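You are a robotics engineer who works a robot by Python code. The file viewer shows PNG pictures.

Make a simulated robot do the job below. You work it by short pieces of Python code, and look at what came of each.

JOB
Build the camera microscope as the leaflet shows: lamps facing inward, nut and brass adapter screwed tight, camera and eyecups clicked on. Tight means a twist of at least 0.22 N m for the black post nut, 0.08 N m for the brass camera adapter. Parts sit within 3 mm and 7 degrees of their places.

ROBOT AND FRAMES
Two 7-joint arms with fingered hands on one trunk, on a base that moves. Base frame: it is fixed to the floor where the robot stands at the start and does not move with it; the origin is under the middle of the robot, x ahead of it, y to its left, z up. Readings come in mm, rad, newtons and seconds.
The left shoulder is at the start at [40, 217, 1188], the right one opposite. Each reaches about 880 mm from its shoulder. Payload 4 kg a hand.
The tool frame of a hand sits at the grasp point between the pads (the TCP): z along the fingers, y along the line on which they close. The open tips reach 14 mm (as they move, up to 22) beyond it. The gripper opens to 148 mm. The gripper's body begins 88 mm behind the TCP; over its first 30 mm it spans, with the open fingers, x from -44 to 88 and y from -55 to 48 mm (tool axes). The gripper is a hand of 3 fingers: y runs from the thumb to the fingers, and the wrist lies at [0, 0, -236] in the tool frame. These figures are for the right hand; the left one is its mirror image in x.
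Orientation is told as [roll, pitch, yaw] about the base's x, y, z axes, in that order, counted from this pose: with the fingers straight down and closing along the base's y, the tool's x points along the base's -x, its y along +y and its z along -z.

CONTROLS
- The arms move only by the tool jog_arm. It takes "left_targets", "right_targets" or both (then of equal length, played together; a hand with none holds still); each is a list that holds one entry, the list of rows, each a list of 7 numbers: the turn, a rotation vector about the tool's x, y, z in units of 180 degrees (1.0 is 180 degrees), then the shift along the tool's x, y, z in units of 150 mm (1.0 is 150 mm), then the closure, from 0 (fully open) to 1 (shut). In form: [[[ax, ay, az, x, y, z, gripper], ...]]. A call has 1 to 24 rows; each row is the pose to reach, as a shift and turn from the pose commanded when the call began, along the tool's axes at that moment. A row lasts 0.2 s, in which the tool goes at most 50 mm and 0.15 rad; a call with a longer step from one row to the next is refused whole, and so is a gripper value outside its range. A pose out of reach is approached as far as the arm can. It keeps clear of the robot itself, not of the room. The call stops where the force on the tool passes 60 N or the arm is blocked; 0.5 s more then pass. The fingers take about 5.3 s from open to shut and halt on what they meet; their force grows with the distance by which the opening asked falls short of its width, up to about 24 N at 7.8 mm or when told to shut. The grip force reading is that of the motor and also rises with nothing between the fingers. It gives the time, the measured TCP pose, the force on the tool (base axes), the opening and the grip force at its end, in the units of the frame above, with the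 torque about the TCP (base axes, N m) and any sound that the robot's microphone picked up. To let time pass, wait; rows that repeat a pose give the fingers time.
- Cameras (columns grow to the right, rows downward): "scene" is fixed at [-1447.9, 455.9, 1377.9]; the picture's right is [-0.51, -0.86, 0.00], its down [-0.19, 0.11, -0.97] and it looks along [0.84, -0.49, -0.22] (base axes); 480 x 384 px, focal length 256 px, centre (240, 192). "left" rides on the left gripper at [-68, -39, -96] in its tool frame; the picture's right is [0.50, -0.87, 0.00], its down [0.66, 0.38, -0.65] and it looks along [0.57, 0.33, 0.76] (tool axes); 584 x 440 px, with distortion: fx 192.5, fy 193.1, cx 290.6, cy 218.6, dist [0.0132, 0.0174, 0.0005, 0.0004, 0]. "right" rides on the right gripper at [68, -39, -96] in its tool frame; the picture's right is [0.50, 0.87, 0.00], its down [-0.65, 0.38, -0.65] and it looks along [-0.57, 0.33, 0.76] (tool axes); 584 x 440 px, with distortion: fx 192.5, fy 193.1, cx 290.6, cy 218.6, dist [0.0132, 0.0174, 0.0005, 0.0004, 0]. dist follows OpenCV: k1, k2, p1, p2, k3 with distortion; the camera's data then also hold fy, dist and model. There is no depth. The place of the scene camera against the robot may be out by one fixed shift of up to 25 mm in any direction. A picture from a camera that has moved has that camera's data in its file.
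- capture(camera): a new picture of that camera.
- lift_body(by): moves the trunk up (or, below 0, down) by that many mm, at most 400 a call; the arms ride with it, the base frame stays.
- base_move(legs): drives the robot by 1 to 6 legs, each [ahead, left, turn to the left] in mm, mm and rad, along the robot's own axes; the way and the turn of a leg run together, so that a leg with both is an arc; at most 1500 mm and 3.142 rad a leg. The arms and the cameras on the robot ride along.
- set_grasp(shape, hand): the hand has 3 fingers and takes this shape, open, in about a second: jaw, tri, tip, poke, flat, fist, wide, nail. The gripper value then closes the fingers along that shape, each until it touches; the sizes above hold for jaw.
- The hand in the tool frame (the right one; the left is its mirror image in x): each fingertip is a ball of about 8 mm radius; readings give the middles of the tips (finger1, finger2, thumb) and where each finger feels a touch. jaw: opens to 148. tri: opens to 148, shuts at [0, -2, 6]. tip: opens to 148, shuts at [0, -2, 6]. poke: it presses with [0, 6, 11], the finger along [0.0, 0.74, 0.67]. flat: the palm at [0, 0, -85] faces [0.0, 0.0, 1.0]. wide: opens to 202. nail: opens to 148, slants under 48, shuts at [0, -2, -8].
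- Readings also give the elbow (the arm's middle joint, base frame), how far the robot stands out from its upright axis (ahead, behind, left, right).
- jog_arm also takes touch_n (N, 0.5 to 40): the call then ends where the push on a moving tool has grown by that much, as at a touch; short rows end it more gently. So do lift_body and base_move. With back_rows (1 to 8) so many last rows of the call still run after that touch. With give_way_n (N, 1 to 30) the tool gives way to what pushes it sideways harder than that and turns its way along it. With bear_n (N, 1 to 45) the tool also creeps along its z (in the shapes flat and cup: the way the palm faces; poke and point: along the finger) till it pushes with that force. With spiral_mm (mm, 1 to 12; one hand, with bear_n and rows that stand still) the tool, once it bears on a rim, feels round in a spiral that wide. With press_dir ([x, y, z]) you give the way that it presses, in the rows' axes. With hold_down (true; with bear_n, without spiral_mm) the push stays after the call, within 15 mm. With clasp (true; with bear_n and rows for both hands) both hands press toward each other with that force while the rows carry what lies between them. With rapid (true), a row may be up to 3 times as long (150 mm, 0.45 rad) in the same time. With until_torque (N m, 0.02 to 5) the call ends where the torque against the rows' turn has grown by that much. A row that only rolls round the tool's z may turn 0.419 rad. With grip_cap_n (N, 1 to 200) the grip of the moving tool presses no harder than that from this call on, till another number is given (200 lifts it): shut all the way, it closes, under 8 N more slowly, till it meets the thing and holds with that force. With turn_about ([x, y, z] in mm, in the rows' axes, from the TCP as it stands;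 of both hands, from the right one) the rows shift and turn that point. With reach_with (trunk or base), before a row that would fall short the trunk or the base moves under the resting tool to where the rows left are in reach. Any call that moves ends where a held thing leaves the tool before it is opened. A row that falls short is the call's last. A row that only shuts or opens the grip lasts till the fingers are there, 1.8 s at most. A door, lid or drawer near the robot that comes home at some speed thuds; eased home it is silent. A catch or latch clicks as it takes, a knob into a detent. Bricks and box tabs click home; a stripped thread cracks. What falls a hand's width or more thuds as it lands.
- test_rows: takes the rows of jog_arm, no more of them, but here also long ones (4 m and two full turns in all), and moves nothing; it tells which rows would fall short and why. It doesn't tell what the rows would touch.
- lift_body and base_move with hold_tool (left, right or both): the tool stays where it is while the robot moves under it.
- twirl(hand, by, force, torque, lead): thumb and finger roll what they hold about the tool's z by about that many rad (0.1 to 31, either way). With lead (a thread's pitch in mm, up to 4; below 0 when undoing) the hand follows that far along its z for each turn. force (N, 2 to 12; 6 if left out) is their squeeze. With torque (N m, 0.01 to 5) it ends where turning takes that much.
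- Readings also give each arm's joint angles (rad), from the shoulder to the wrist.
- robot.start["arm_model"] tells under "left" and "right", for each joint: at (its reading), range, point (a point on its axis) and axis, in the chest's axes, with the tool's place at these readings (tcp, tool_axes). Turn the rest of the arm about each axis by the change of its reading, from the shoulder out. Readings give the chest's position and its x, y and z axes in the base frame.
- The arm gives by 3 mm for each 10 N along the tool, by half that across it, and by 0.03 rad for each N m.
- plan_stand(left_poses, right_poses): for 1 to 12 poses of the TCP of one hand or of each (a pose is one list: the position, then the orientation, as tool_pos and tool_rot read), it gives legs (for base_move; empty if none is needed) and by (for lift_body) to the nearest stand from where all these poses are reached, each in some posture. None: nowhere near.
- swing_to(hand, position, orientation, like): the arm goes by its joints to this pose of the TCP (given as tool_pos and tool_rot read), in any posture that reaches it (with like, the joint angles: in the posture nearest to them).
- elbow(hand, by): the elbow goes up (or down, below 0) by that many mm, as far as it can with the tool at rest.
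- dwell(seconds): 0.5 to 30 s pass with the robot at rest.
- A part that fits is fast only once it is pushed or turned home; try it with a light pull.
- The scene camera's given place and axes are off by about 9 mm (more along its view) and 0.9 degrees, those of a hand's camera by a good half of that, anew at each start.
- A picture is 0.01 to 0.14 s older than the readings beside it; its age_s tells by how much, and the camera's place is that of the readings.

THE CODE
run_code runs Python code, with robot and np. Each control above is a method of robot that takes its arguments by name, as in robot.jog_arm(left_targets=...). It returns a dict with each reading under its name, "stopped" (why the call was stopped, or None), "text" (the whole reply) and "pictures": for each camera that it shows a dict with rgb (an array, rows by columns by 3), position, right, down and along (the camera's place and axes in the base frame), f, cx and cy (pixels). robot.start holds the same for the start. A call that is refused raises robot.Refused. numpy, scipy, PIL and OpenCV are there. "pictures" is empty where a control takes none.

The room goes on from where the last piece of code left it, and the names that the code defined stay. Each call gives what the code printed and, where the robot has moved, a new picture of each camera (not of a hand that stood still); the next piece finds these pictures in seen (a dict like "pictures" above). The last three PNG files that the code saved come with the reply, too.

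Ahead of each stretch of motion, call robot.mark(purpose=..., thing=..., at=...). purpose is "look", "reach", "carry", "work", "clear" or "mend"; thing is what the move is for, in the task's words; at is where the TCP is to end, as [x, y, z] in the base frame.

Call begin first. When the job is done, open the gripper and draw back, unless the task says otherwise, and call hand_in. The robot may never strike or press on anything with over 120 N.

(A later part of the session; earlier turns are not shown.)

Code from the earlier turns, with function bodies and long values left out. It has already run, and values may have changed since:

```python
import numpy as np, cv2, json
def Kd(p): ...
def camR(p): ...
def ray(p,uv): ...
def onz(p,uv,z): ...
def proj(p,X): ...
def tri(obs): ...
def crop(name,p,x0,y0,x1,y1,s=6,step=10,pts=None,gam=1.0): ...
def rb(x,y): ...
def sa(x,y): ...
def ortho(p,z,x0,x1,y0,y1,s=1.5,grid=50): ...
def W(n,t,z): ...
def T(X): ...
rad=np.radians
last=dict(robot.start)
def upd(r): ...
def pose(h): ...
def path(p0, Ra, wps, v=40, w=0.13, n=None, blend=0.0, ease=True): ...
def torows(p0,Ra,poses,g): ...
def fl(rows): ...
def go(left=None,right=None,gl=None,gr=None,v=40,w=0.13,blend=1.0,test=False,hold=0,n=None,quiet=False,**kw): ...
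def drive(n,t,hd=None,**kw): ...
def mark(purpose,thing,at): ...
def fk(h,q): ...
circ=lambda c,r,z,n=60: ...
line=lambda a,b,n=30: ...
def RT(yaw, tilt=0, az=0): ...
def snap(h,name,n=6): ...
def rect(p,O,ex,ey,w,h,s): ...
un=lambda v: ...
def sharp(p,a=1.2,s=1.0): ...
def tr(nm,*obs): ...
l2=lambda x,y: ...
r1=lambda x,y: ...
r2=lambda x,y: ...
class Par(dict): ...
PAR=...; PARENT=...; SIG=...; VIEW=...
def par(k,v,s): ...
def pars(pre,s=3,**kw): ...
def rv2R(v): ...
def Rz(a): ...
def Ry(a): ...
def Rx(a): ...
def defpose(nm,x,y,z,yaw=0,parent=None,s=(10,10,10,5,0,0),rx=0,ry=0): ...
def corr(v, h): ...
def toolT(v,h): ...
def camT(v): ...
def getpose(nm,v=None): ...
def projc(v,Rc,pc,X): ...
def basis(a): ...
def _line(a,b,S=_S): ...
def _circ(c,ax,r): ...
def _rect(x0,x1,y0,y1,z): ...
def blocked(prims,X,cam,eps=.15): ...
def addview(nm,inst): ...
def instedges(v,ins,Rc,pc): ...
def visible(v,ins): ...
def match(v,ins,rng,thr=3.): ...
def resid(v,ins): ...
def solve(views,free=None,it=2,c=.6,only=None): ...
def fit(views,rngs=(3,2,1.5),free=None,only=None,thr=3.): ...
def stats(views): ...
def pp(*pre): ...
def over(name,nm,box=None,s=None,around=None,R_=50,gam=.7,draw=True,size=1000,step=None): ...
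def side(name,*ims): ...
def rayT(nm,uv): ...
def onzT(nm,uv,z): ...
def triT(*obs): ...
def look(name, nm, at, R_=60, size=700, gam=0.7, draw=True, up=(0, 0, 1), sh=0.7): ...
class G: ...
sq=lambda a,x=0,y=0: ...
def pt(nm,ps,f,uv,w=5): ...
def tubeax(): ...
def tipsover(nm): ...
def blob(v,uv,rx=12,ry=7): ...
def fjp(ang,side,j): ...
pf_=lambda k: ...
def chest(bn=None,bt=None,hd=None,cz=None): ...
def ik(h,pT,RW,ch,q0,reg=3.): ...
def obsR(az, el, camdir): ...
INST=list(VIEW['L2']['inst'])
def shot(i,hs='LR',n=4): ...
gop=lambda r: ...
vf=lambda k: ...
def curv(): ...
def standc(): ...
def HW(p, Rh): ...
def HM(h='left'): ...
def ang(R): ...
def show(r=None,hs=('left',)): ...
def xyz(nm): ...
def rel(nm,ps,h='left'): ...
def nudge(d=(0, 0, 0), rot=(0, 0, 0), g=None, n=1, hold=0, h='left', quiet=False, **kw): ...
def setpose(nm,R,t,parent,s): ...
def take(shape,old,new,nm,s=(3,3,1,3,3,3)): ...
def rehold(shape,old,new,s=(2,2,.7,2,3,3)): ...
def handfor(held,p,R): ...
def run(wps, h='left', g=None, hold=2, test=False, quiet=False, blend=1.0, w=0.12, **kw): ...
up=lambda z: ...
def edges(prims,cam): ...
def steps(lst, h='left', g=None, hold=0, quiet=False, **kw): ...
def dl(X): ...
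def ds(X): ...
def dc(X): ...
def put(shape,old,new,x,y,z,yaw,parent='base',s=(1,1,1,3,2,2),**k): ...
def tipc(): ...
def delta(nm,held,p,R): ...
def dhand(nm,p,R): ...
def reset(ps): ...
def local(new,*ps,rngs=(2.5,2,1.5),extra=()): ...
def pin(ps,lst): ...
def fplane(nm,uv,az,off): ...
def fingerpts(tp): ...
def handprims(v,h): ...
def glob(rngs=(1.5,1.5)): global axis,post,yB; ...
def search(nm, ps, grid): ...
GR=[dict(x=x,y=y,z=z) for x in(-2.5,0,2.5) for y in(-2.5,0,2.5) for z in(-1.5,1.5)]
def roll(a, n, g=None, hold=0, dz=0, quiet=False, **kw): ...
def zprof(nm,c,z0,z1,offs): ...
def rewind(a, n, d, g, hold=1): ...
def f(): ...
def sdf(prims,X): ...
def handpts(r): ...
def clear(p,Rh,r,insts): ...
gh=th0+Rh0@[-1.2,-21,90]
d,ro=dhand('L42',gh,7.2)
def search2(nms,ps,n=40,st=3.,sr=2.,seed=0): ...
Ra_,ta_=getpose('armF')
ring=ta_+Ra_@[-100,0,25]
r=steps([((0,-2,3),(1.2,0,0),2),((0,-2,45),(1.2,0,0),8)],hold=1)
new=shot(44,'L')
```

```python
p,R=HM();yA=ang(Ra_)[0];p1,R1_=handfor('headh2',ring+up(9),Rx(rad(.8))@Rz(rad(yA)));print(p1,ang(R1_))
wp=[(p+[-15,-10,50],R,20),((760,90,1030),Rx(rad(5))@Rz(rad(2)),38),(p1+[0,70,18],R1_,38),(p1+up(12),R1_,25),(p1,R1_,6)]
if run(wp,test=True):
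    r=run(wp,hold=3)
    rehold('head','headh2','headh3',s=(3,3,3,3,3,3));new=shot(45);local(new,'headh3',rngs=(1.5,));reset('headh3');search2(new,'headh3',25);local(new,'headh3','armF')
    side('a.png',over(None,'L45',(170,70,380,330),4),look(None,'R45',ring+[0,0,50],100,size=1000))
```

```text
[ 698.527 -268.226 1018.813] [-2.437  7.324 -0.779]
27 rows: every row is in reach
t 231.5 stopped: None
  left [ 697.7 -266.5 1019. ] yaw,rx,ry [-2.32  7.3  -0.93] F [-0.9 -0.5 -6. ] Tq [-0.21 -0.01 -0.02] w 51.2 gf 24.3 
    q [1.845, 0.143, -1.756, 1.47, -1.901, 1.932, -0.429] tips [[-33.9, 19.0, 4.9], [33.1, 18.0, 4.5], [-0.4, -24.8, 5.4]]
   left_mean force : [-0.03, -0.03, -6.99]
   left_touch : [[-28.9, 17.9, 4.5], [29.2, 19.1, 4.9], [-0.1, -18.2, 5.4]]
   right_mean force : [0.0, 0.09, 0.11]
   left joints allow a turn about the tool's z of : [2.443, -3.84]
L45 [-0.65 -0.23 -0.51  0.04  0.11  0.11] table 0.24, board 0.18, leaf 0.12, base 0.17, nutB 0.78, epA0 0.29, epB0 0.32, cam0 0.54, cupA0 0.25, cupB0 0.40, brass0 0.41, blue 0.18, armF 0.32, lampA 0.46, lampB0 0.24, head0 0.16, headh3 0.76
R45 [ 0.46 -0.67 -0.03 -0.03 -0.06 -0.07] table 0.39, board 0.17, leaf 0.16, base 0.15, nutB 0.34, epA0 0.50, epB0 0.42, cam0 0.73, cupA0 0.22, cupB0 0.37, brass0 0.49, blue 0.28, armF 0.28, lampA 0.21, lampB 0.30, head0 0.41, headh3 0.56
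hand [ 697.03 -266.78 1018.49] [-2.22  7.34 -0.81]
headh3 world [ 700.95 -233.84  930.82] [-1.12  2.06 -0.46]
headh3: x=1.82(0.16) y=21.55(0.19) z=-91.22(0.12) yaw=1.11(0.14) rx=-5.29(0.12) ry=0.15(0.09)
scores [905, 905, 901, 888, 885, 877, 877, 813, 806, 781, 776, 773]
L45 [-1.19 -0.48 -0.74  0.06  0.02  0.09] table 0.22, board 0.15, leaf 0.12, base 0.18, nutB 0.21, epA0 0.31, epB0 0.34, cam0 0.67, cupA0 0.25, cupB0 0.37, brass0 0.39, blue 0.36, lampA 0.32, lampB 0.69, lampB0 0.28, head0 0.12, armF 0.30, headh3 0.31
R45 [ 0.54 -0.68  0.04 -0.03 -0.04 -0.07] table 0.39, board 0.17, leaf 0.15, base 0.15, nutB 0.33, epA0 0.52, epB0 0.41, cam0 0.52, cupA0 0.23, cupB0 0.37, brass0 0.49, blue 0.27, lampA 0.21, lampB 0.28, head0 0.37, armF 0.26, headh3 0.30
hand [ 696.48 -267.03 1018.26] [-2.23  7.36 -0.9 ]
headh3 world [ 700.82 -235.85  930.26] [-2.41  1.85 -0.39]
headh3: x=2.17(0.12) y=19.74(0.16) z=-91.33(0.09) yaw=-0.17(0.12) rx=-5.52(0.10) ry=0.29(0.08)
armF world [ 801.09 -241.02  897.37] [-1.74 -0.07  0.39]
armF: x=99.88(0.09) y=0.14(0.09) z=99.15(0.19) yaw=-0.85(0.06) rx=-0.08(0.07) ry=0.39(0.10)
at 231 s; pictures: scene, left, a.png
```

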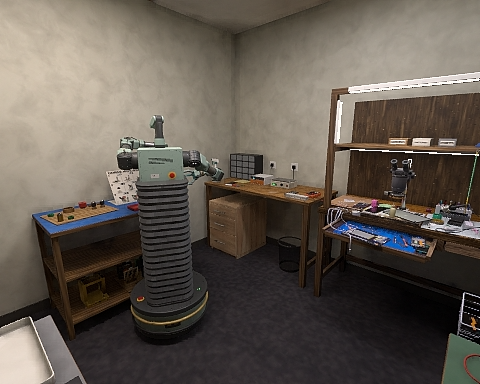

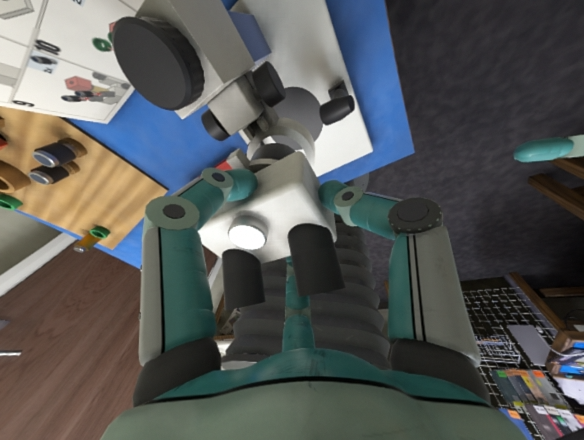

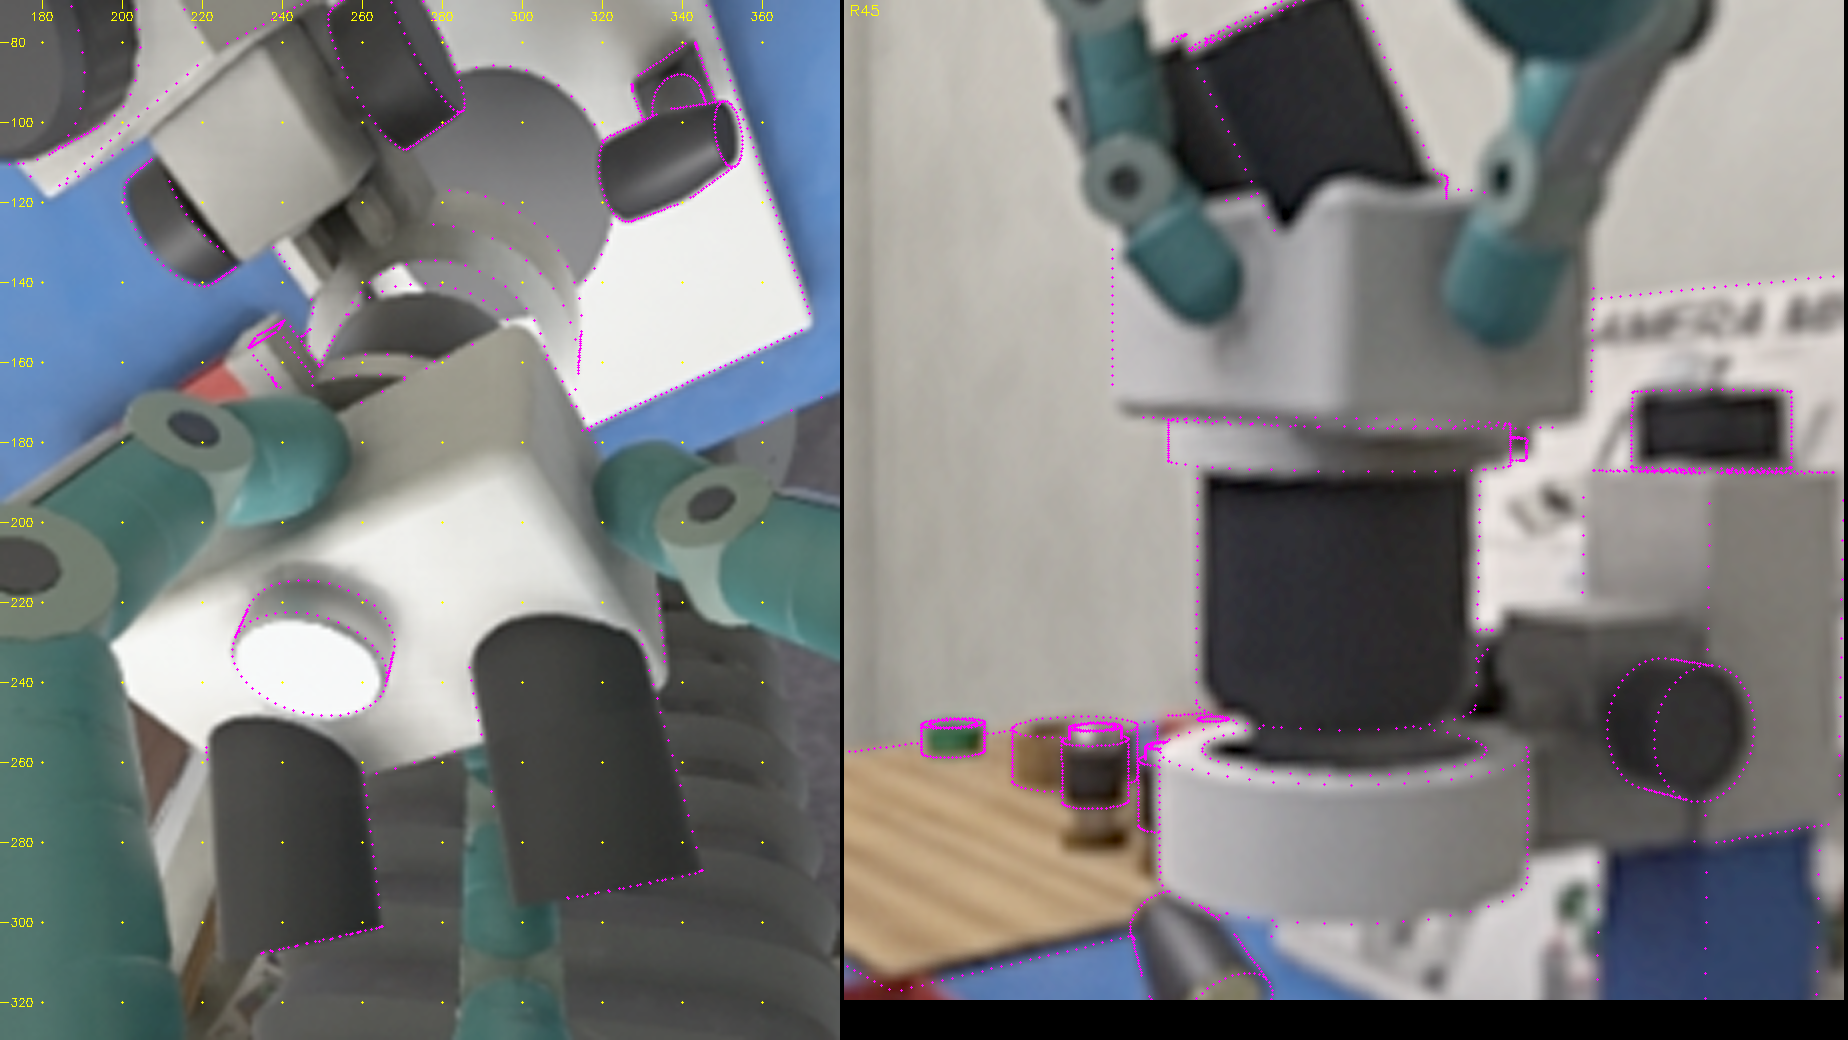

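```python
Ra_,ta_=getpose('armF');ring=ta_+Ra_@[-100,0,25];yA=ang(Ra_)[0];print(ring,yA);par('head.bz',3.5,2)
d,ro=delta('L45','headh3',ring+up(3),yA);print(d,ro)
r=steps([(d+[0,.3,0],ro,3),(d+[0,.3,-8],ro,5),(d+[0,.3,-33],ro,7)],touch_n=6)
rehold('head','headh3','headh4',s=(2,2,1,2,2,2));new=shot(46);local(new,'headh4',rngs=(1.5,));reset('headh4');search2(new,'headh4',8,1.5,1);local(new,'headh4','armF')
side('a.png',over(None,'L46',(200,110,330,200),7),look(None,'R46',ring+[0,0,30],90,size=800))
```

```text
[ 701.312 -237.961  923.05 ] -1.7375617067108804
[ 1.419  0.704 -3.217] [-1.855  0.376  0.675]
t 234.9 stopped: None
  left [ 698.8 -266.6  983.7] yaw,rx,ry [-1.89  5.49 -0.41] F [-0.3  0.2 -6.8] Tq [-0.18 -0.01  0.  ] w 51.2 gf 24.1 
    q [1.772, 0.173, -1.754, 1.515, -1.937, 1.855, -0.358] tips [[-33.9, 19.0, 4.9], [33.1, 18.0, 4.5], [-0.4, -24.8, 5.4]]
   left_touch : [[-29.4, 19.8, 5.0], [29.2, 19.1, 5.2], [0.0, -19.0, 4.9]]
   left joints allow a turn about the tool's z of : [2.618, -3.84]
L46 [ 0.33  0.45 -0.3   0.08  0.02 -0.02] table 0.21, board 0.17, leaf 0.11, base 0.26, nutB 0.30, epA0 0.30, epB0 0.31, cupA0 0.25, brass0 0.34, blue 0.53, armF 0.48, lampA 0.35, headh4 0.29
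R46 [ 0.8  -0.63 -0.22 -0.02 -0.02 -0.06] table 0.38, board 0.16, leaf 0.18, base 0.15, nutB 0.30, epA0 0.42, epB0 0.38, cam0 0.40, cupA0 0.25, cupB0 0.35, brass0 0.51, blue 0.32, armF 0.29, lampA 0.24, lampB 0.32, head0 0.36, headh4 0.37
hand [ 699.14 -266.15  983.4 ] [-1.91  5.57 -0.39]
headh4 world [ 701.81 -237.16  893.92] [-2.07  0.09 -0.16]
headh4: x=1.38(0.22) y=20.23(0.19) z=-91.88(0.09) yaw=-0.15(0.12) rx=-5.48(0.12) ry=0.05(0.12)
scores [806, 804, 803, 803, 803, 803, 802, 756]
L46 [ 0.31  0.54 -0.24  0.07  0.04 -0.03] table 0.23, board 0.18, leaf 0.12, base 0.21, nutB 0.32, epA0 0.30, epB0 0.31, cupA0 0.27, brass0 0.35, blue 0.53, lampA 0.38, armF 0.36, headh4 0.26
R46 [ 0.64 -0.59 -0.09 -0.03 -0.03 -0.07] table 0.40, board 0.17, leaf 0.18, base 0.15, nutB 0.33, epA0 0.41, epB0 0.38, cam0 0.52, cupA0 0.24, cupB0 0.36, brass0 0.51, blue 0.34, lampA 0.23, lampB 0.30, head0 0.36, armF 0.28, headh4 0.29
hand [ 699.13 -266.06  983.46] [-1.92  5.56 -0.37]
headh4 world [ 701.42 -237.11  893.86] [-1.97  0.02 -0.01]
headh4: x=1.02(0.20) y=20.18(0.19) z=-91.99(0.09) yaw=-0.05(0.12) rx=-5.55(0.12) ry=0.18(0.12)
armF world [ 800.96 -240.96  897.33] [-2.12 -0.15  0.48]
armF: x=99.74(0.08) y=0.20(0.08) z=99.11(0.15) yaw=-1.23(0.07) rx=-0.16(0.06) ry=0.47(0.08)
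at 235 s; pictures: scene, left, a.png
```

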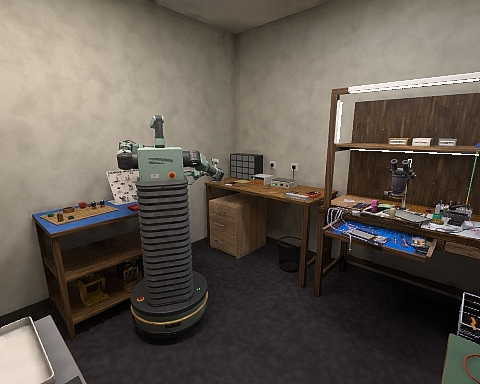

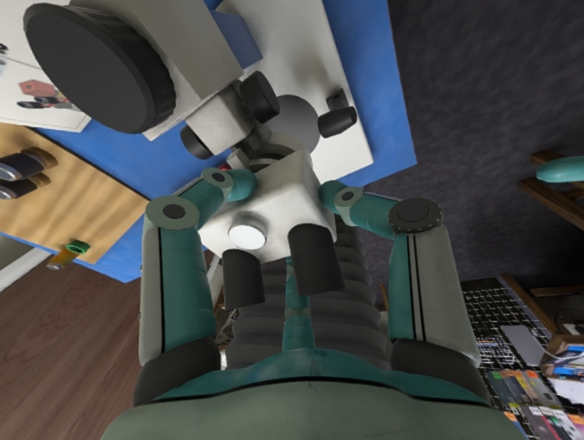

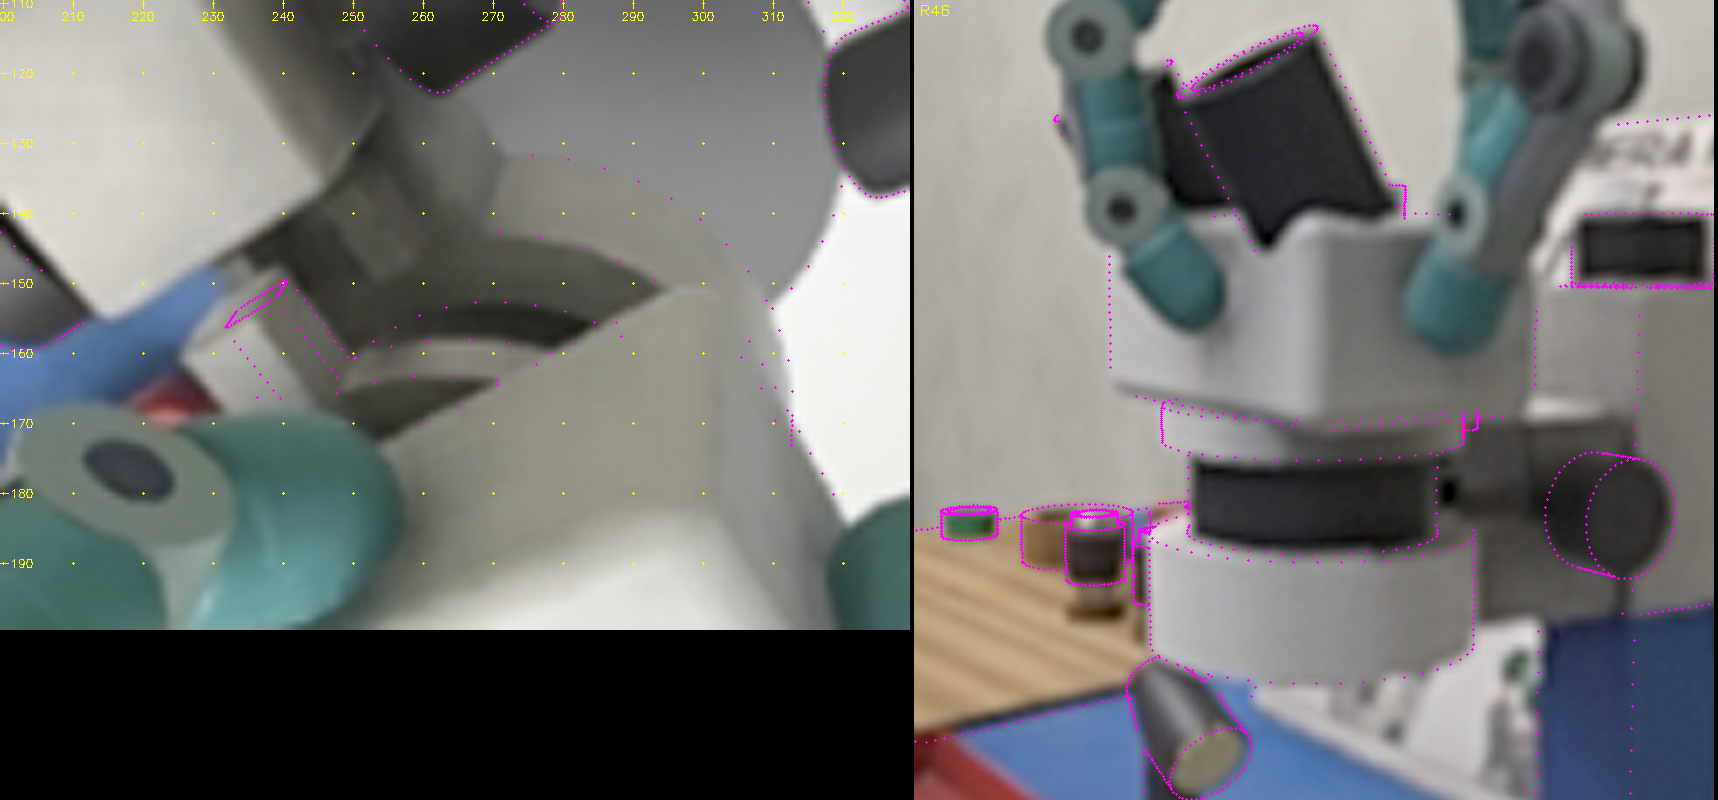

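```python
r=steps([((0,-.3,-10),(0,0,.3),3),((0,-.3,-24),(0,0,.3),8)],touch_n=8)
rehold('head','headh4','headh5',s=(2,2,1,2,2,2));new=shot(47);local(new,'headh5',rngs=(1.5,));reset('headh5');search2(new,'headh5',12,1.5,1);local(new,'headh5','armF')
side('a.png',over(None,'L47',(200,110,330,200),7),look(None,'R47',ring+[0,0,30],90,size=800))
```

```text
t 237.3 stopped: stopped in row 9 (left hand): the force on the tool changed by as much as was asked; the commanded pose now lies on the row's line, as far along as the tool got
  left [ 700.3 -264.6  968.6] yaw,rx,ry [-1.49  5.37 -0.48] F [-0.4  0.1 -7. ] Tq [-0.19 -0.02  0.01] w 50.8 gf 23.8 
    q [1.744, 0.171, -1.763, 1.52, -1.955, 1.831, -0.33] tips [[-33.8, 17.9, 5.6], [33.7, 18.4, 5.8], [-0.4, -24.8, 5.4]]
   left_touch : [[-29.7, 18.0, 4.9], [28.9, 17.4, 4.2], [-0.3, -19.7, 5.4]]
   left joints allow a turn about the tool's z of : [2.618, -3.84]
   stopped in row 9 (left hand) : the force on the tool changed by as much as was asked; the commanded pose now lies on the row's line, as far along as the tool got
L47 [-0.22  0.77 -0.61  0.06 -0.   -0.  ] table 0.23, board 0.17, leaf 0.17, base 0.19, nutB 0.40, epA0 0.28, epB0 0.13, cupA0 0.25, brass0 0.44, blue 0.61, armF 0.37, lampA 0.41, headh5 0.74
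R47 [ 0.68 -0.54  0.09 -0.05 -0.04 -0.07] table 0.42, board 0.18, leaf 0.15, base 0.14, nutB 0.33, epA0 0.46, epB0 0.36, cam0 0.61, cupA0 0.24, cupB0 0.36, brass0 0.60, blue 0.31, armF 0.23, lampA 0.17, lampB 0.28, head0 0.30, headh5 0.57
hand [ 700.06 -263.88  967.99] [-1.49  5.43 -0.48]
headh5 world [ 701.31 -235.85  878.86] [-1.81 -0.24  0.36]
headh5: x=-0.02(0.31) y=19.47(0.31) z=-91.39(0.12) yaw=-0.34(0.21) rx=-5.69(0.21) ry=0.70(0.19)
scores [912, 910, 910, 909, 907, 907, 904, 900, 887, 880, 550, 456]
L47 [-0.21  0.81 -0.6   0.06  0.01 -0.  ] table 0.25, board 0.18, leaf 0.17, base 0.18, nutB 0.40, epA0 0.29, epB0 0.14, cupA0 0.25, brass0 0.44, blue 0.62, lampA 0.42, armF 0.33, headh5 0.27
R47 [ 0.78 -0.5  -0.07 -0.04 -0.04 -0.07] table 0.40, board 0.17, leaf 0.15, base 0.14, nutB 0.31, epA0 0.44, epB0 0.36, cam0 0.59, cupA0 0.27, cupB0 0.34, brass0 0.60, blue 0.31, lampA 0.17, lampB 0.27, head0 0.30, armF 0.23, headh5 0.40
hand [ 700.06 -263.83  968.  ] [-1.49  5.43 -0.48]
headh5 world [ 701.43 -237.27  878.83] [-1.31  0.32 -0.52]
headh5: x=0.15(0.20) y=18.02(0.17) z=-91.30(0.08) yaw=0.20(0.11) rx=-5.11(0.10) ry=-0.17(0.11)
armF world [ 800.92 -240.79  897.18] [-2.09 -0.09  0.55]
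armF: x=99.70(0.08) y=0.37(0.09) z=98.96(0.16) yaw=-1.20(0.07) rx=-0.10(0.06) ry=0.55(0.07)
at 237 s; pictures: scene, left, a.png
```

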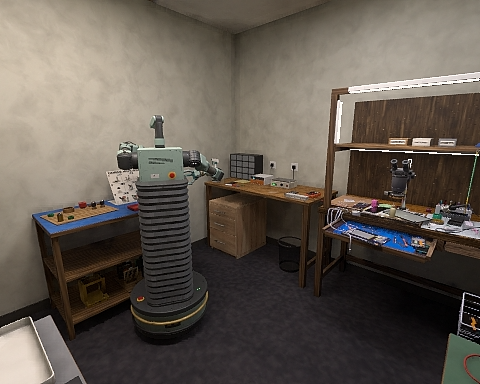

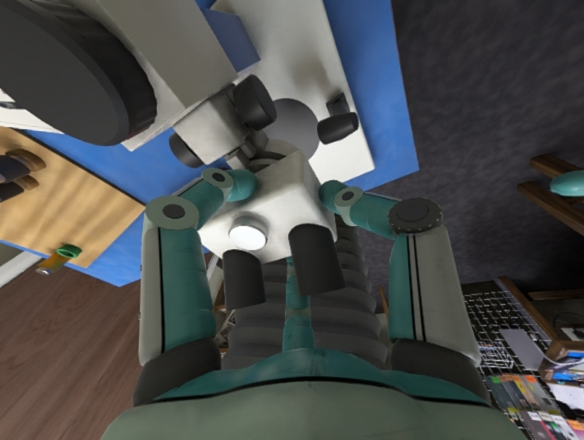

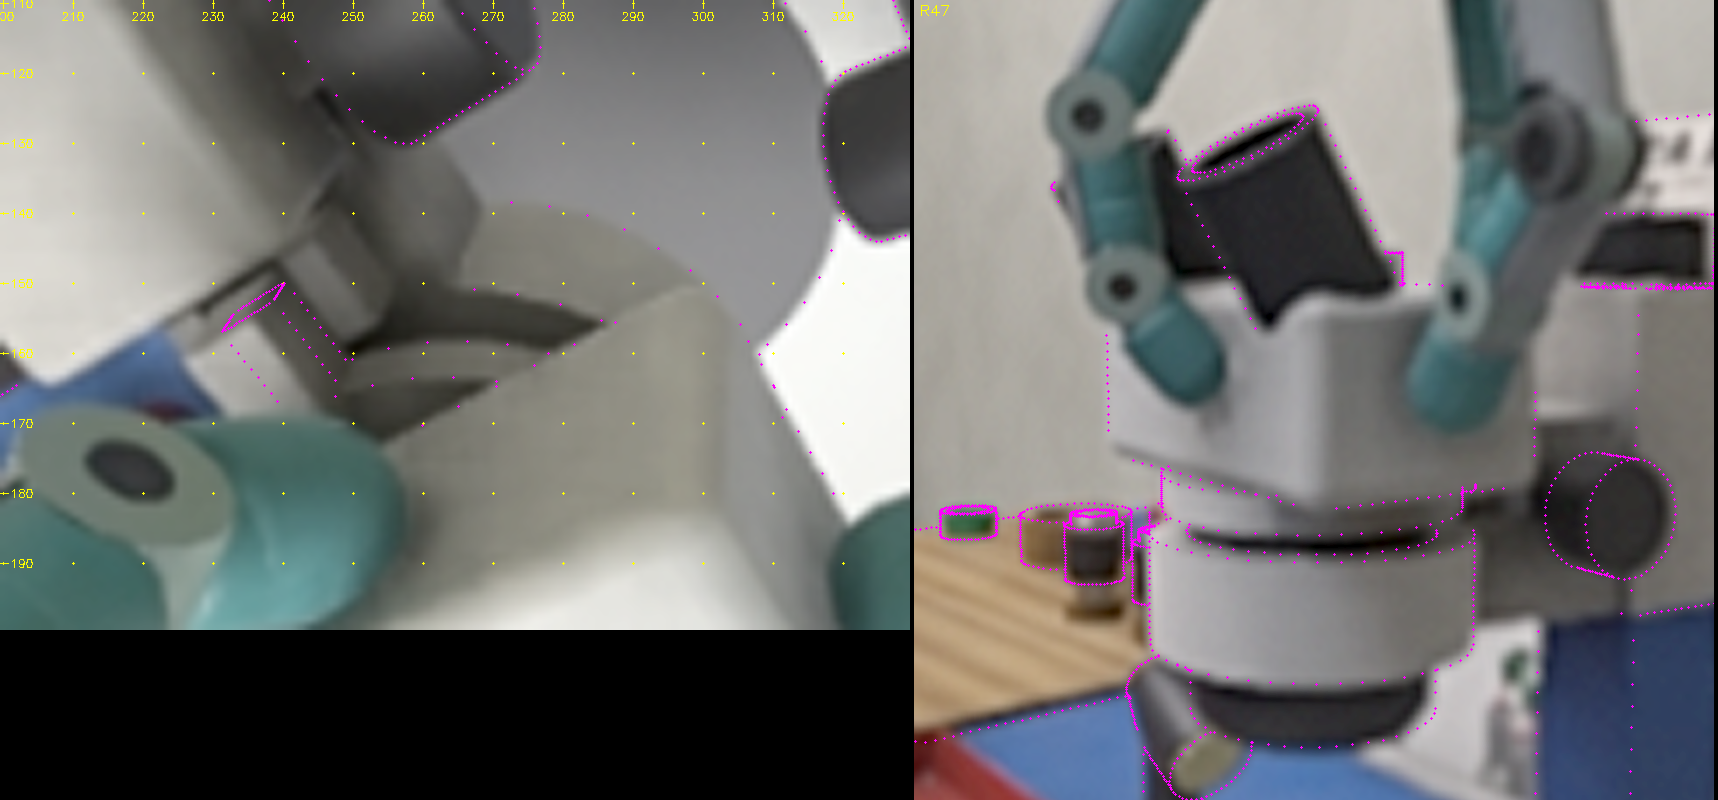

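```python
def loc(ps,nm,uv,z):
    R,t=getpose(ps,VIEW[nm]);o,d=rayT(nm,uv);o=R.T@(o-t);d=R.T@d;return (o+d*(z-o[2])/d[2]).round(1)
for z in(56,58): print('key',[loc('headh5','L47',uv,z) for uv in[(225.5,160),(235,154),(244,168)]])
for z in(31,33): print('guides',[loc('arm','L32',uv,z) for uv in[(274.8,87),(280.5,86.5),(296,84),(302,83.5),(282,102.5),(297,101)]],loc('armF','L47',(249,157),z),loc('armF','L47',(240.5,146),z))
R,t=getpose('left',VIEW['L47']);print(clear(t,R,38,[('arm','armF'),('nut','nutB')]))
side('a.png',over(None,'L47',(215,130,265,175),16,draw=False,gam=.5),over(None,'L46',(215,130,265,175),16,draw=False,gam=.5))
side('b.png',over(None,'L32',(262,65,316,115),14,draw=False,gam=2),look(None,'L34',ring+[42,0,4],22,draw=False,gam=1.5))
```

```text
key [array([44.6,  8.3, 56. ]), array([44.7, -1.3, 56. ]), array([32.9,  0.2, 56. ])]
key [array([45.1,  7. , 58. ]), array([45.2, -2.5, 58. ]), array([33.6, -1. , 58. ])]
guides [array([-63.3, -11.8,  31. ]), array([-63.4,  -7.4,  31. ]), array([-64.2,   4.5,  31. ]), array([-64.2,   9. ,  31. ]), array([-52.9,  -7.2,  31. ]), array([-53.2,   4.9,  31. ])] [-63.9  -5.5  31. ] [-54.2  -5.2  31. ]
guides [array([-63.5, -11.6,  33. ]), array([-63.6,  -7.3,  33. ]), array([-64.4,   4.5,  33. ]), array([-64.4,   9. ,  33. ]), array([-53.3,  -7.1,  33. ]), array([-53.6,   4.8,  33. ])] [-63.4  -6.6  33. ] [-53.8  -6.3  33. ]
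[16.1, 32.1, 36.4, 83.5, 88.3]
at 237 s; pictures: a.png, b.png
```

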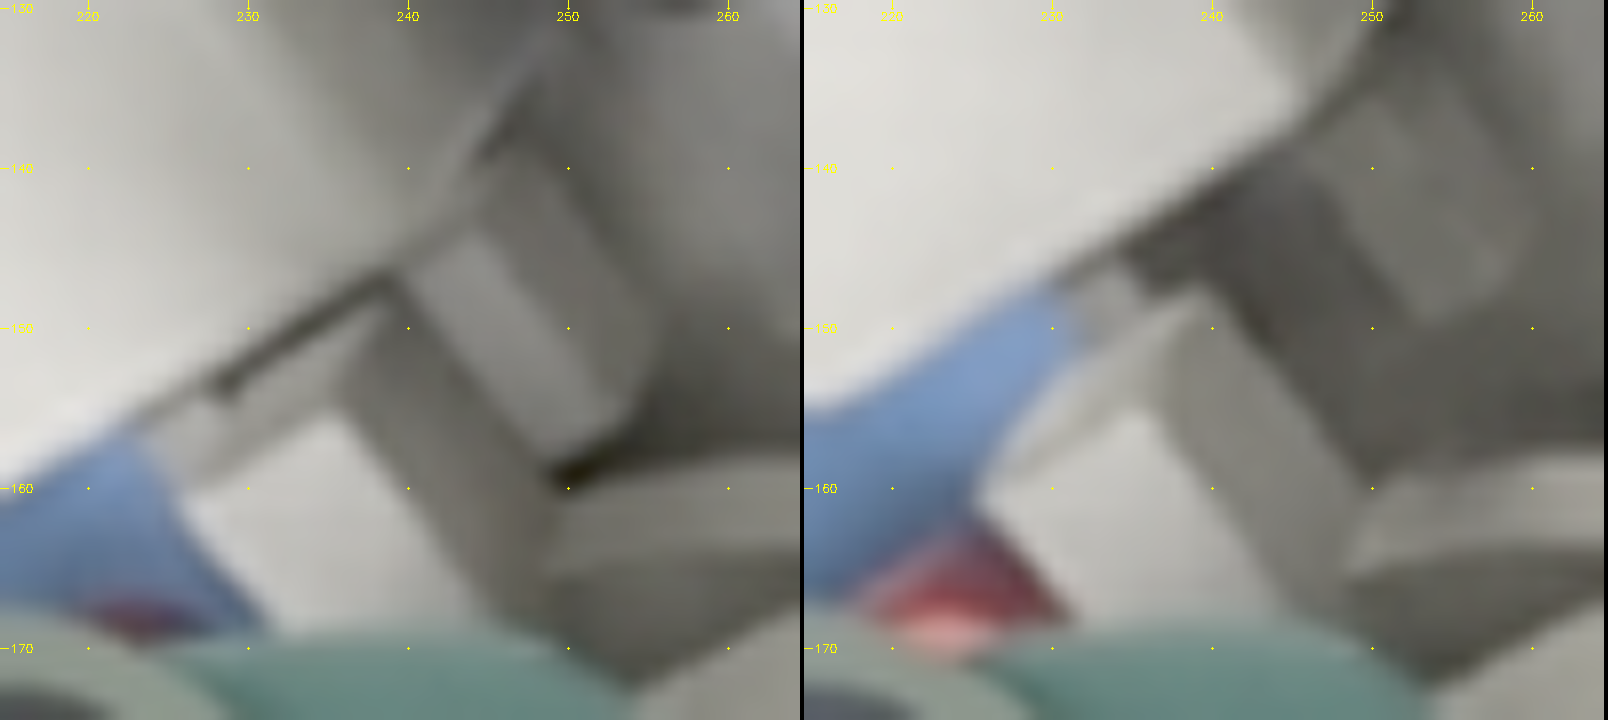

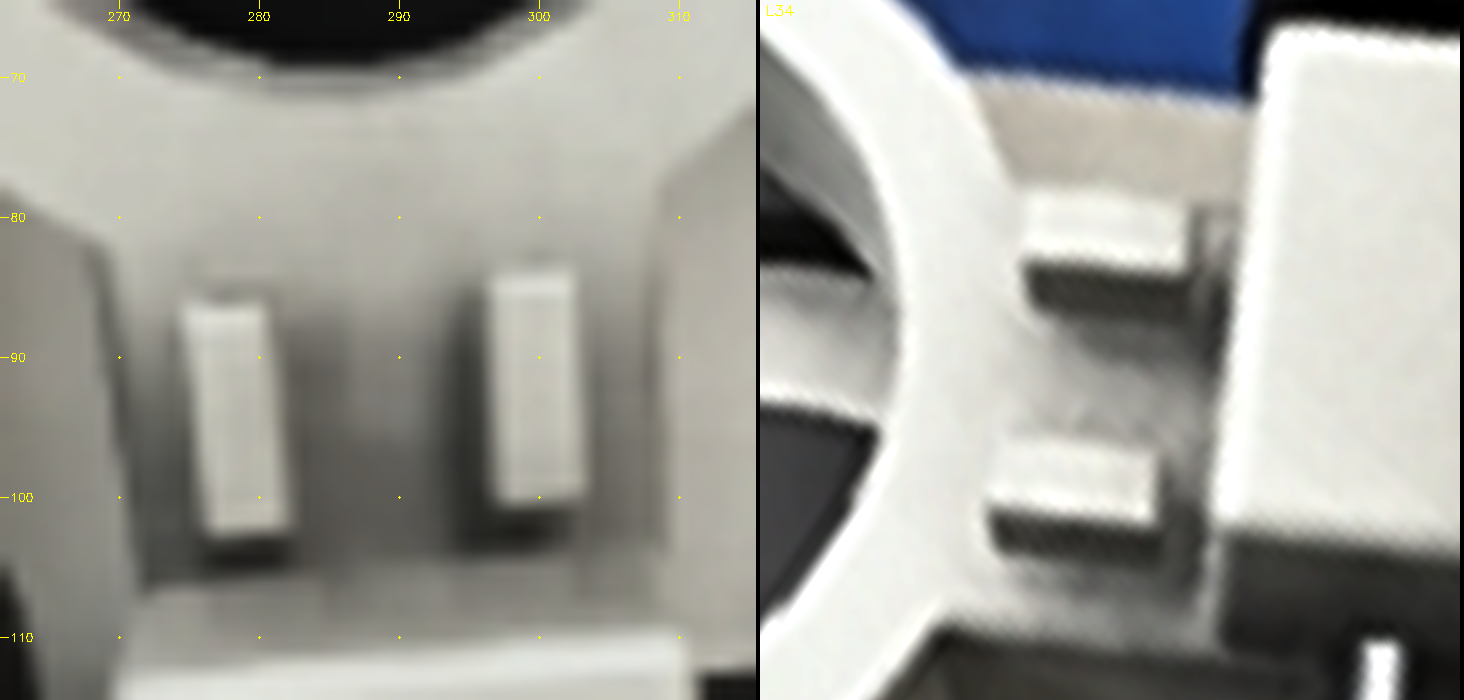

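```python
Rw,tw=getpose('headh5',VIEW['L47'])
d,ro=delta('L47','headh5',tw,Rz(rad(1.3))@Rw);print(d,ro)
mark('work','microscope head',pose('left')[0]-up(7))
r=steps([(d,ro,2),(d+[0,-.5,-9],ro,8)],touch_n=8)
pars('head',1.5,kw=5,kz0=50.2,kz1=62,kx=45.5)
rehold('head','headh5','headh6',s=(2,2,1,2,2,2));new=shot(48);local(new,'headh6',rngs=(1.5,));reset('headh6');search2(new,'headh6',12,1.5,1);local(new,'headh6','armF')
side('a.png',over(None,'L48',(215,130,265,175),16,gam=.5),look(None,'R48',ring+[0,0,30],90,size=800))
```

```text
[ 0.603 -0.024  0.   ] [ 0.  -0.   1.3]
t 239.6 stopped: None
  left [ 700.7 -267.9  962.3] yaw,rx,ry [-0.23  5.67 -0.31] F [ 0.9  0.5 -1.2] Tq [-0.16  0.09 -0.03] w 50.8 gf 23.9 
    q [1.731, 0.168, -1.766, 1.51, -1.957, 1.826, -0.312] tips [[-33.8, 17.9, 5.6], [33.0, 19.4, 5.6], [-0.4, -24.8, 5.4]]
   left_touch : [[-28.7, 18.2, 5.4], [28.1, 19.6, 4.7], [-0.8, -18.9, 5.0]]
   left joints allow a turn about the tool's z of : [2.618, -3.84]
L48 [ 0.16  0.06 -0.93  0.03 -0.01  0.01] table 0.26, board 0.17, base 0.18, nutB 0.52, epA0 0.24, epB0 0.14, cupA0 0.26, brass0 0.47, blue 0.70, armF 0.35, lampA 0.40, headh6 0.56
R48 [ 0.84 -0.66 -0.12 -0.02 -0.03 -0.04] table 0.39, board 0.15, leaf 0.18, base 0.15, nutB 0.21, epA0 0.41, epB0 0.32, cam0 0.74, cupA0 0.25, cupB0 0.34, brass0 0.53, blue 0.31, armF 0.28, lampA 0.23, lampB 0.30, head0 0.35, headh6 0.63
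hand [ 700.86 -267.87  961.37] [-0.22  5.7  -0.32]
headh6 world [ 701.44 -240.33  872.15] [-0.38  0.45 -0.59]
headh6: x=0.01(0.29) y=18.54(0.39) z=-91.52(0.13) yaw=-0.13(0.23) rx=-5.25(0.23) ry=-0.29(0.18)
scores [712, 710, 704, 588, 380, 341, 337, 330, 326, 316, 303, 283]
L48 [ 0.15  0.04 -1.01  0.04 -0.02  0.01] table 0.26, board 0.17, base 0.18, nutB 0.50, epA0 0.26, epB0 0.17, cupA0 0.26, brass0 0.47, blue 0.69, lampA 0.40, armF 0.36, headh6 0.32
R48 [ 0.7  -0.62 -0.05 -0.03 -0.04 -0.05] table 0.40, board 0.16, leaf 0.17, base 0.15, nutB 0.22, epA0 0.43, epB0 0.32, cam0 0.80, cupA0 0.23, cupB0 0.35, brass0 0.53, blue 0.32, lampA 0.22, lampB 0.29, head0 0.41, armF 0.30, headh6 0.49
hand [ 700.85 -267.89  961.29] [-0.21  5.71 -0.33]
headh6 world [ 701.05 -237.84  872.98] [-0.69  0.02  0.12]
headh6: x=-0.40(0.20) y=21.11(0.19) z=-90.86(0.09) yaw=-0.48(0.14) rx=-5.69(0.12) ry=0.43(0.11)
armF world [ 800.89 -240.79  897.15] [-2.   -0.13  0.52]
armF: x=99.67(0.08) y=0.37(0.08) z=98.93(0.15) yaw=-1.11(0.07) rx=-0.14(0.06) ry=0.52(0.08)
at 240 s; pictures: scene, left, a.png
```

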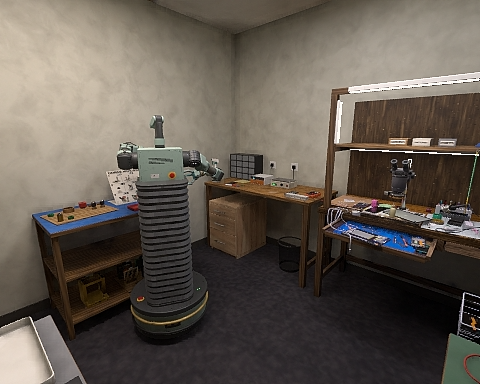

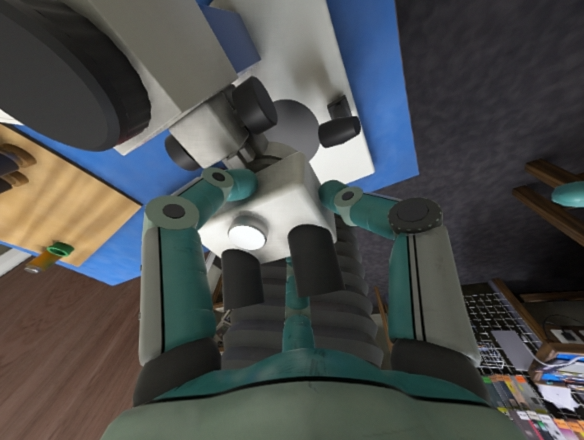

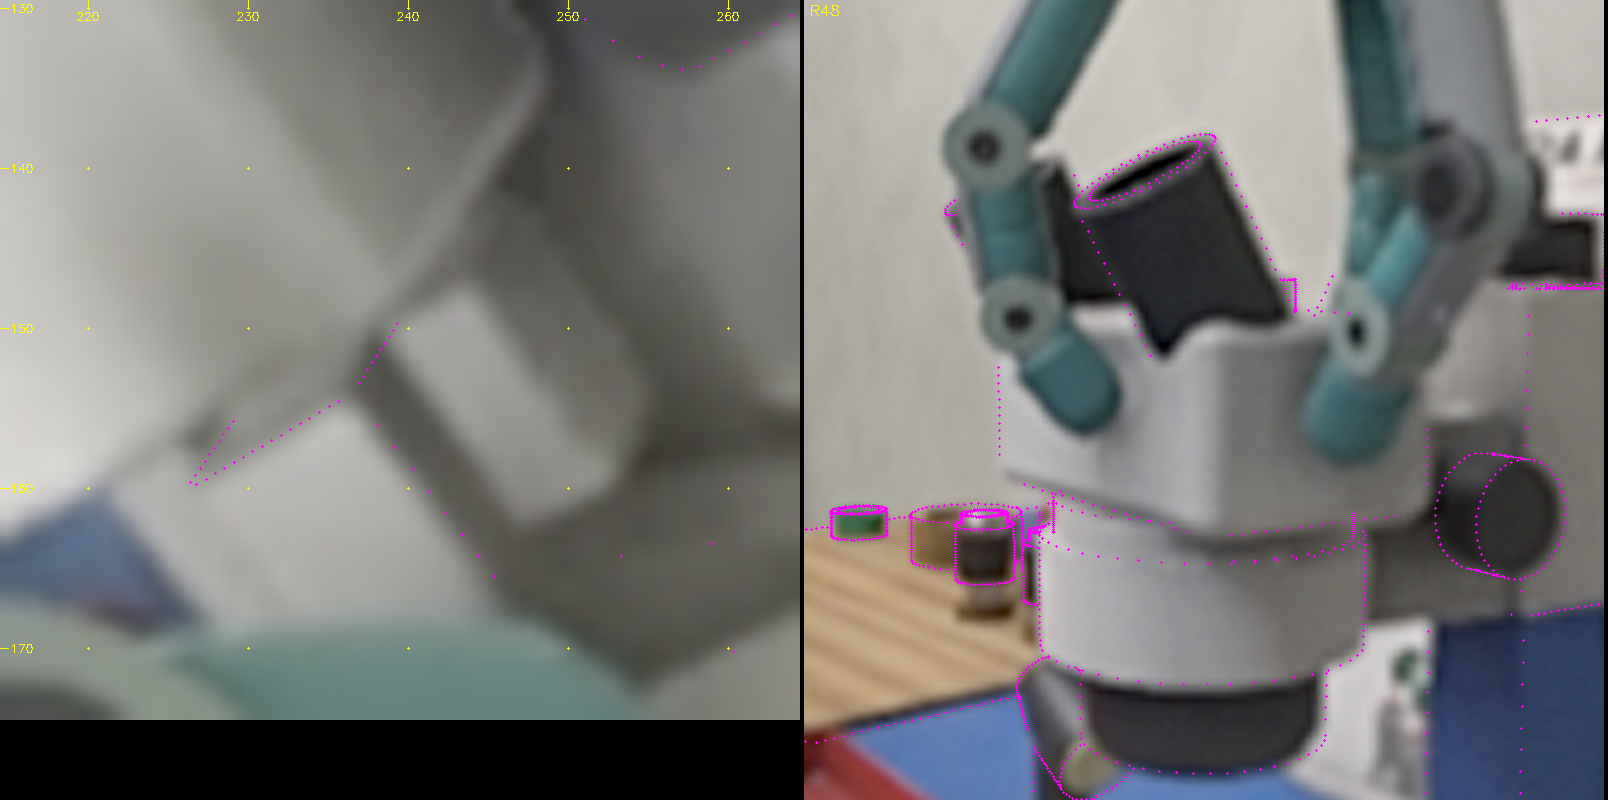

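```python
Rw,tw=getpose('headh6',VIEW['L48']);Rb,tb=getpose('base');setpose('head',Rb.T@Rw,Rb.T@(tw-tb),'base',(1,1,1,2,1,1))
R,t=getpose('left',VIEW['L48']);HI=[('head','head'),('arm','armF'),('nut','nutB')]
for r_ in(42,46,51): print('open',r_,clear(t,R,r_,HI))
for dy in(0,4,8): print(dy,np.min([clear(t+[0,dy*min(z/15,1),z],R,51,HI) for z in range(0,80,3)],0))
pp('brass.','brass0:')
port=tw+Rw@[PAR['head.px'],0,100];print(port)
for z in(42,44,46):
    for r_ in(24.6,29,31): print(z,r_,np.min([clear(port+up(z),y,r_,HI) for y in range(0,120,5)]))
look('a.png','L16',xyz('brass0')+up(25),45)
```

```text
open 42 [0.6, -1.4, 16.7, 79.6, 38.4]
open 46 [4.0, 2.1, 20.6, 79.6, 38.4]
open 51 [4.2, 6.4, 25.6, 79.6, 38.4]
0 [ 4.2  5.9 25.6 79.6 38.4]
4 [ 4.2  6.4 21.6 79.6 38.4]
8 [ 4.2  6.4 17.6 79.6 38.4]
brass. r=16.84(0.04) h=45.21(0.10) r2=11.47(0.07) h2=53.02(0.10)
brass0: x=730.69(0.34) y=474.32(0.38)
[ 711.128 -237.995  972.958]
42 24.6 2.7
42 29 0.2
42 31 -1.0
44 24.6 4.3
44 29 1.7
44 31 0.3
46 24.6 5.7
46 29 3.1
46 31 1.7
at 240 s; pictures: a.png
```

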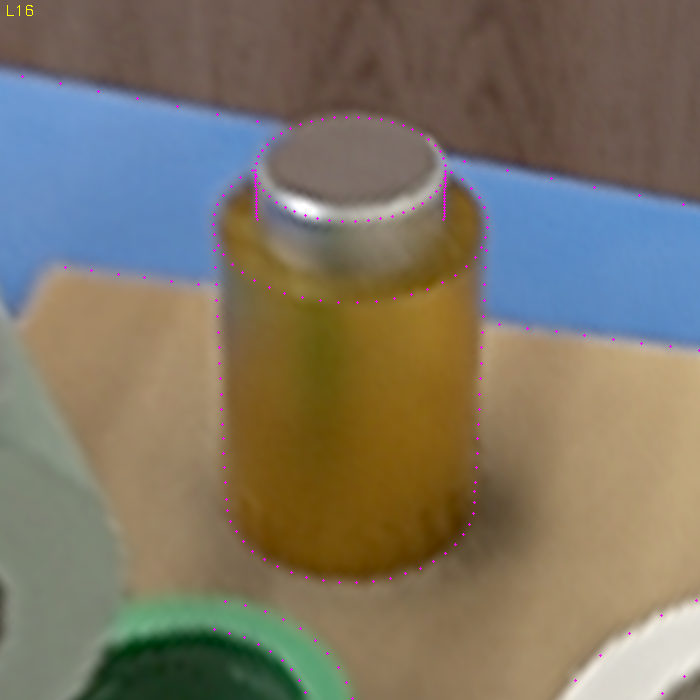

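```python
p,R=HM()
mark('clear','microscope head',pose('left')[0]+up(85))
r=nudge(g=gop(50),hold=1,quiet=True);print(last['left_grip_width'],last['left_fingertips'])
INST[INST.index(('head','headh6'))]=('head','head')
br=xyz('brass0')
wp=[(p+[0,2,20],R,10),(p+[0,4,85],R,22),((705,-60,1055),35,45,gop(36)),((728,430,920),110,45),(br+up(85),120,25)]
if last['left_grip_width']>78 and run(wp,test=True):
    mark('reach','brass camera adapter',HW(br+up(45),120)[0]);r=run(wp,hold=3)
    new=shot(49);local(new,'brass0','head','armF');print(rel(new[0],'brass0')[1])
    side('a.png',over(None,'L49',(220,110,380,270),5),look(None,'R49',(740,-240,920),150,850))
```

```text
83.5 [[-44.2, 25.5, 5.8], [43.1, 25.2, 5.6], [0.1, -48.6, 6.1]]
28 rows: every row is in reach
t 249.0 stopped: None
  left [730.7 474.7 863. ] yaw,rx,ry [120.08  -0.55  -0.19] F [ 0.  -0.2  0.1] Tq [-0.01  0.01 -0.03] w 54.9 gf 0.0 
    q [1.878, 2.089, -1.944, 1.719, -2.285, 1.789, 0.155] tips [[-30.7, 17.6, 6.1], [29.9, 17.9, 6.4], [0.4, -35.1, 6.8]]
   left_mean force : [0.12, -0.13, 0.13]
   right_mean force : [0.1, 0.1, -0.02]
   left joints allow a turn about the tool's z of : [3.316, -3.142]
L49 [ 1.48  0.53 -0.86 -0.17 -0.15  0.09] table 1.16, board 0.28, epB0 0.27, cupA0 0.27, cupB0 0.85, head0 0.15, brass0 0.27
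R49 [ 0.67 -0.58 -0.26  0.03 -0.06 -0.08] table 0.28, board 0.13, leaf 0.13, base 0.15, nutB 0.31, epA0 0.46, epB0 0.33, cam0 0.35, cupA0 0.27, cupB0 0.36, blue 0.33, lampA 0.15, lampB 0.28, head0 0.38, brass0 0.49, armF 0.23, head 0.38
hand [732.17 475.2  862.14] [120.17  -0.72  -0.34]
brass0 world [730.55 474.32 786.39] [0. 0. 0.]
brass0: x=730.55(0.12) y=474.32(0.11)
head world [ 700.37 -238.38  872.52] [-0.64 -0.26  0.43]
head: x=-0.88(0.44) y=1.22(0.58) z=74.30(0.24) yaw=0.25(0.24) rx=-0.27(0.26) ry=0.43(0.23)
armF world [ 801.09 -241.03  898.19] [-2.29  0.19 -0.06]
armF: x=99.87(0.54) y=0.13(0.56) z=99.97(0.39) yaw=-1.40(0.39) rx=0.19(0.39) ry=-0.06(0.20)
[  1.103   1.745 -75.742]
at 249 s; pictures: scene, left, a.png
```

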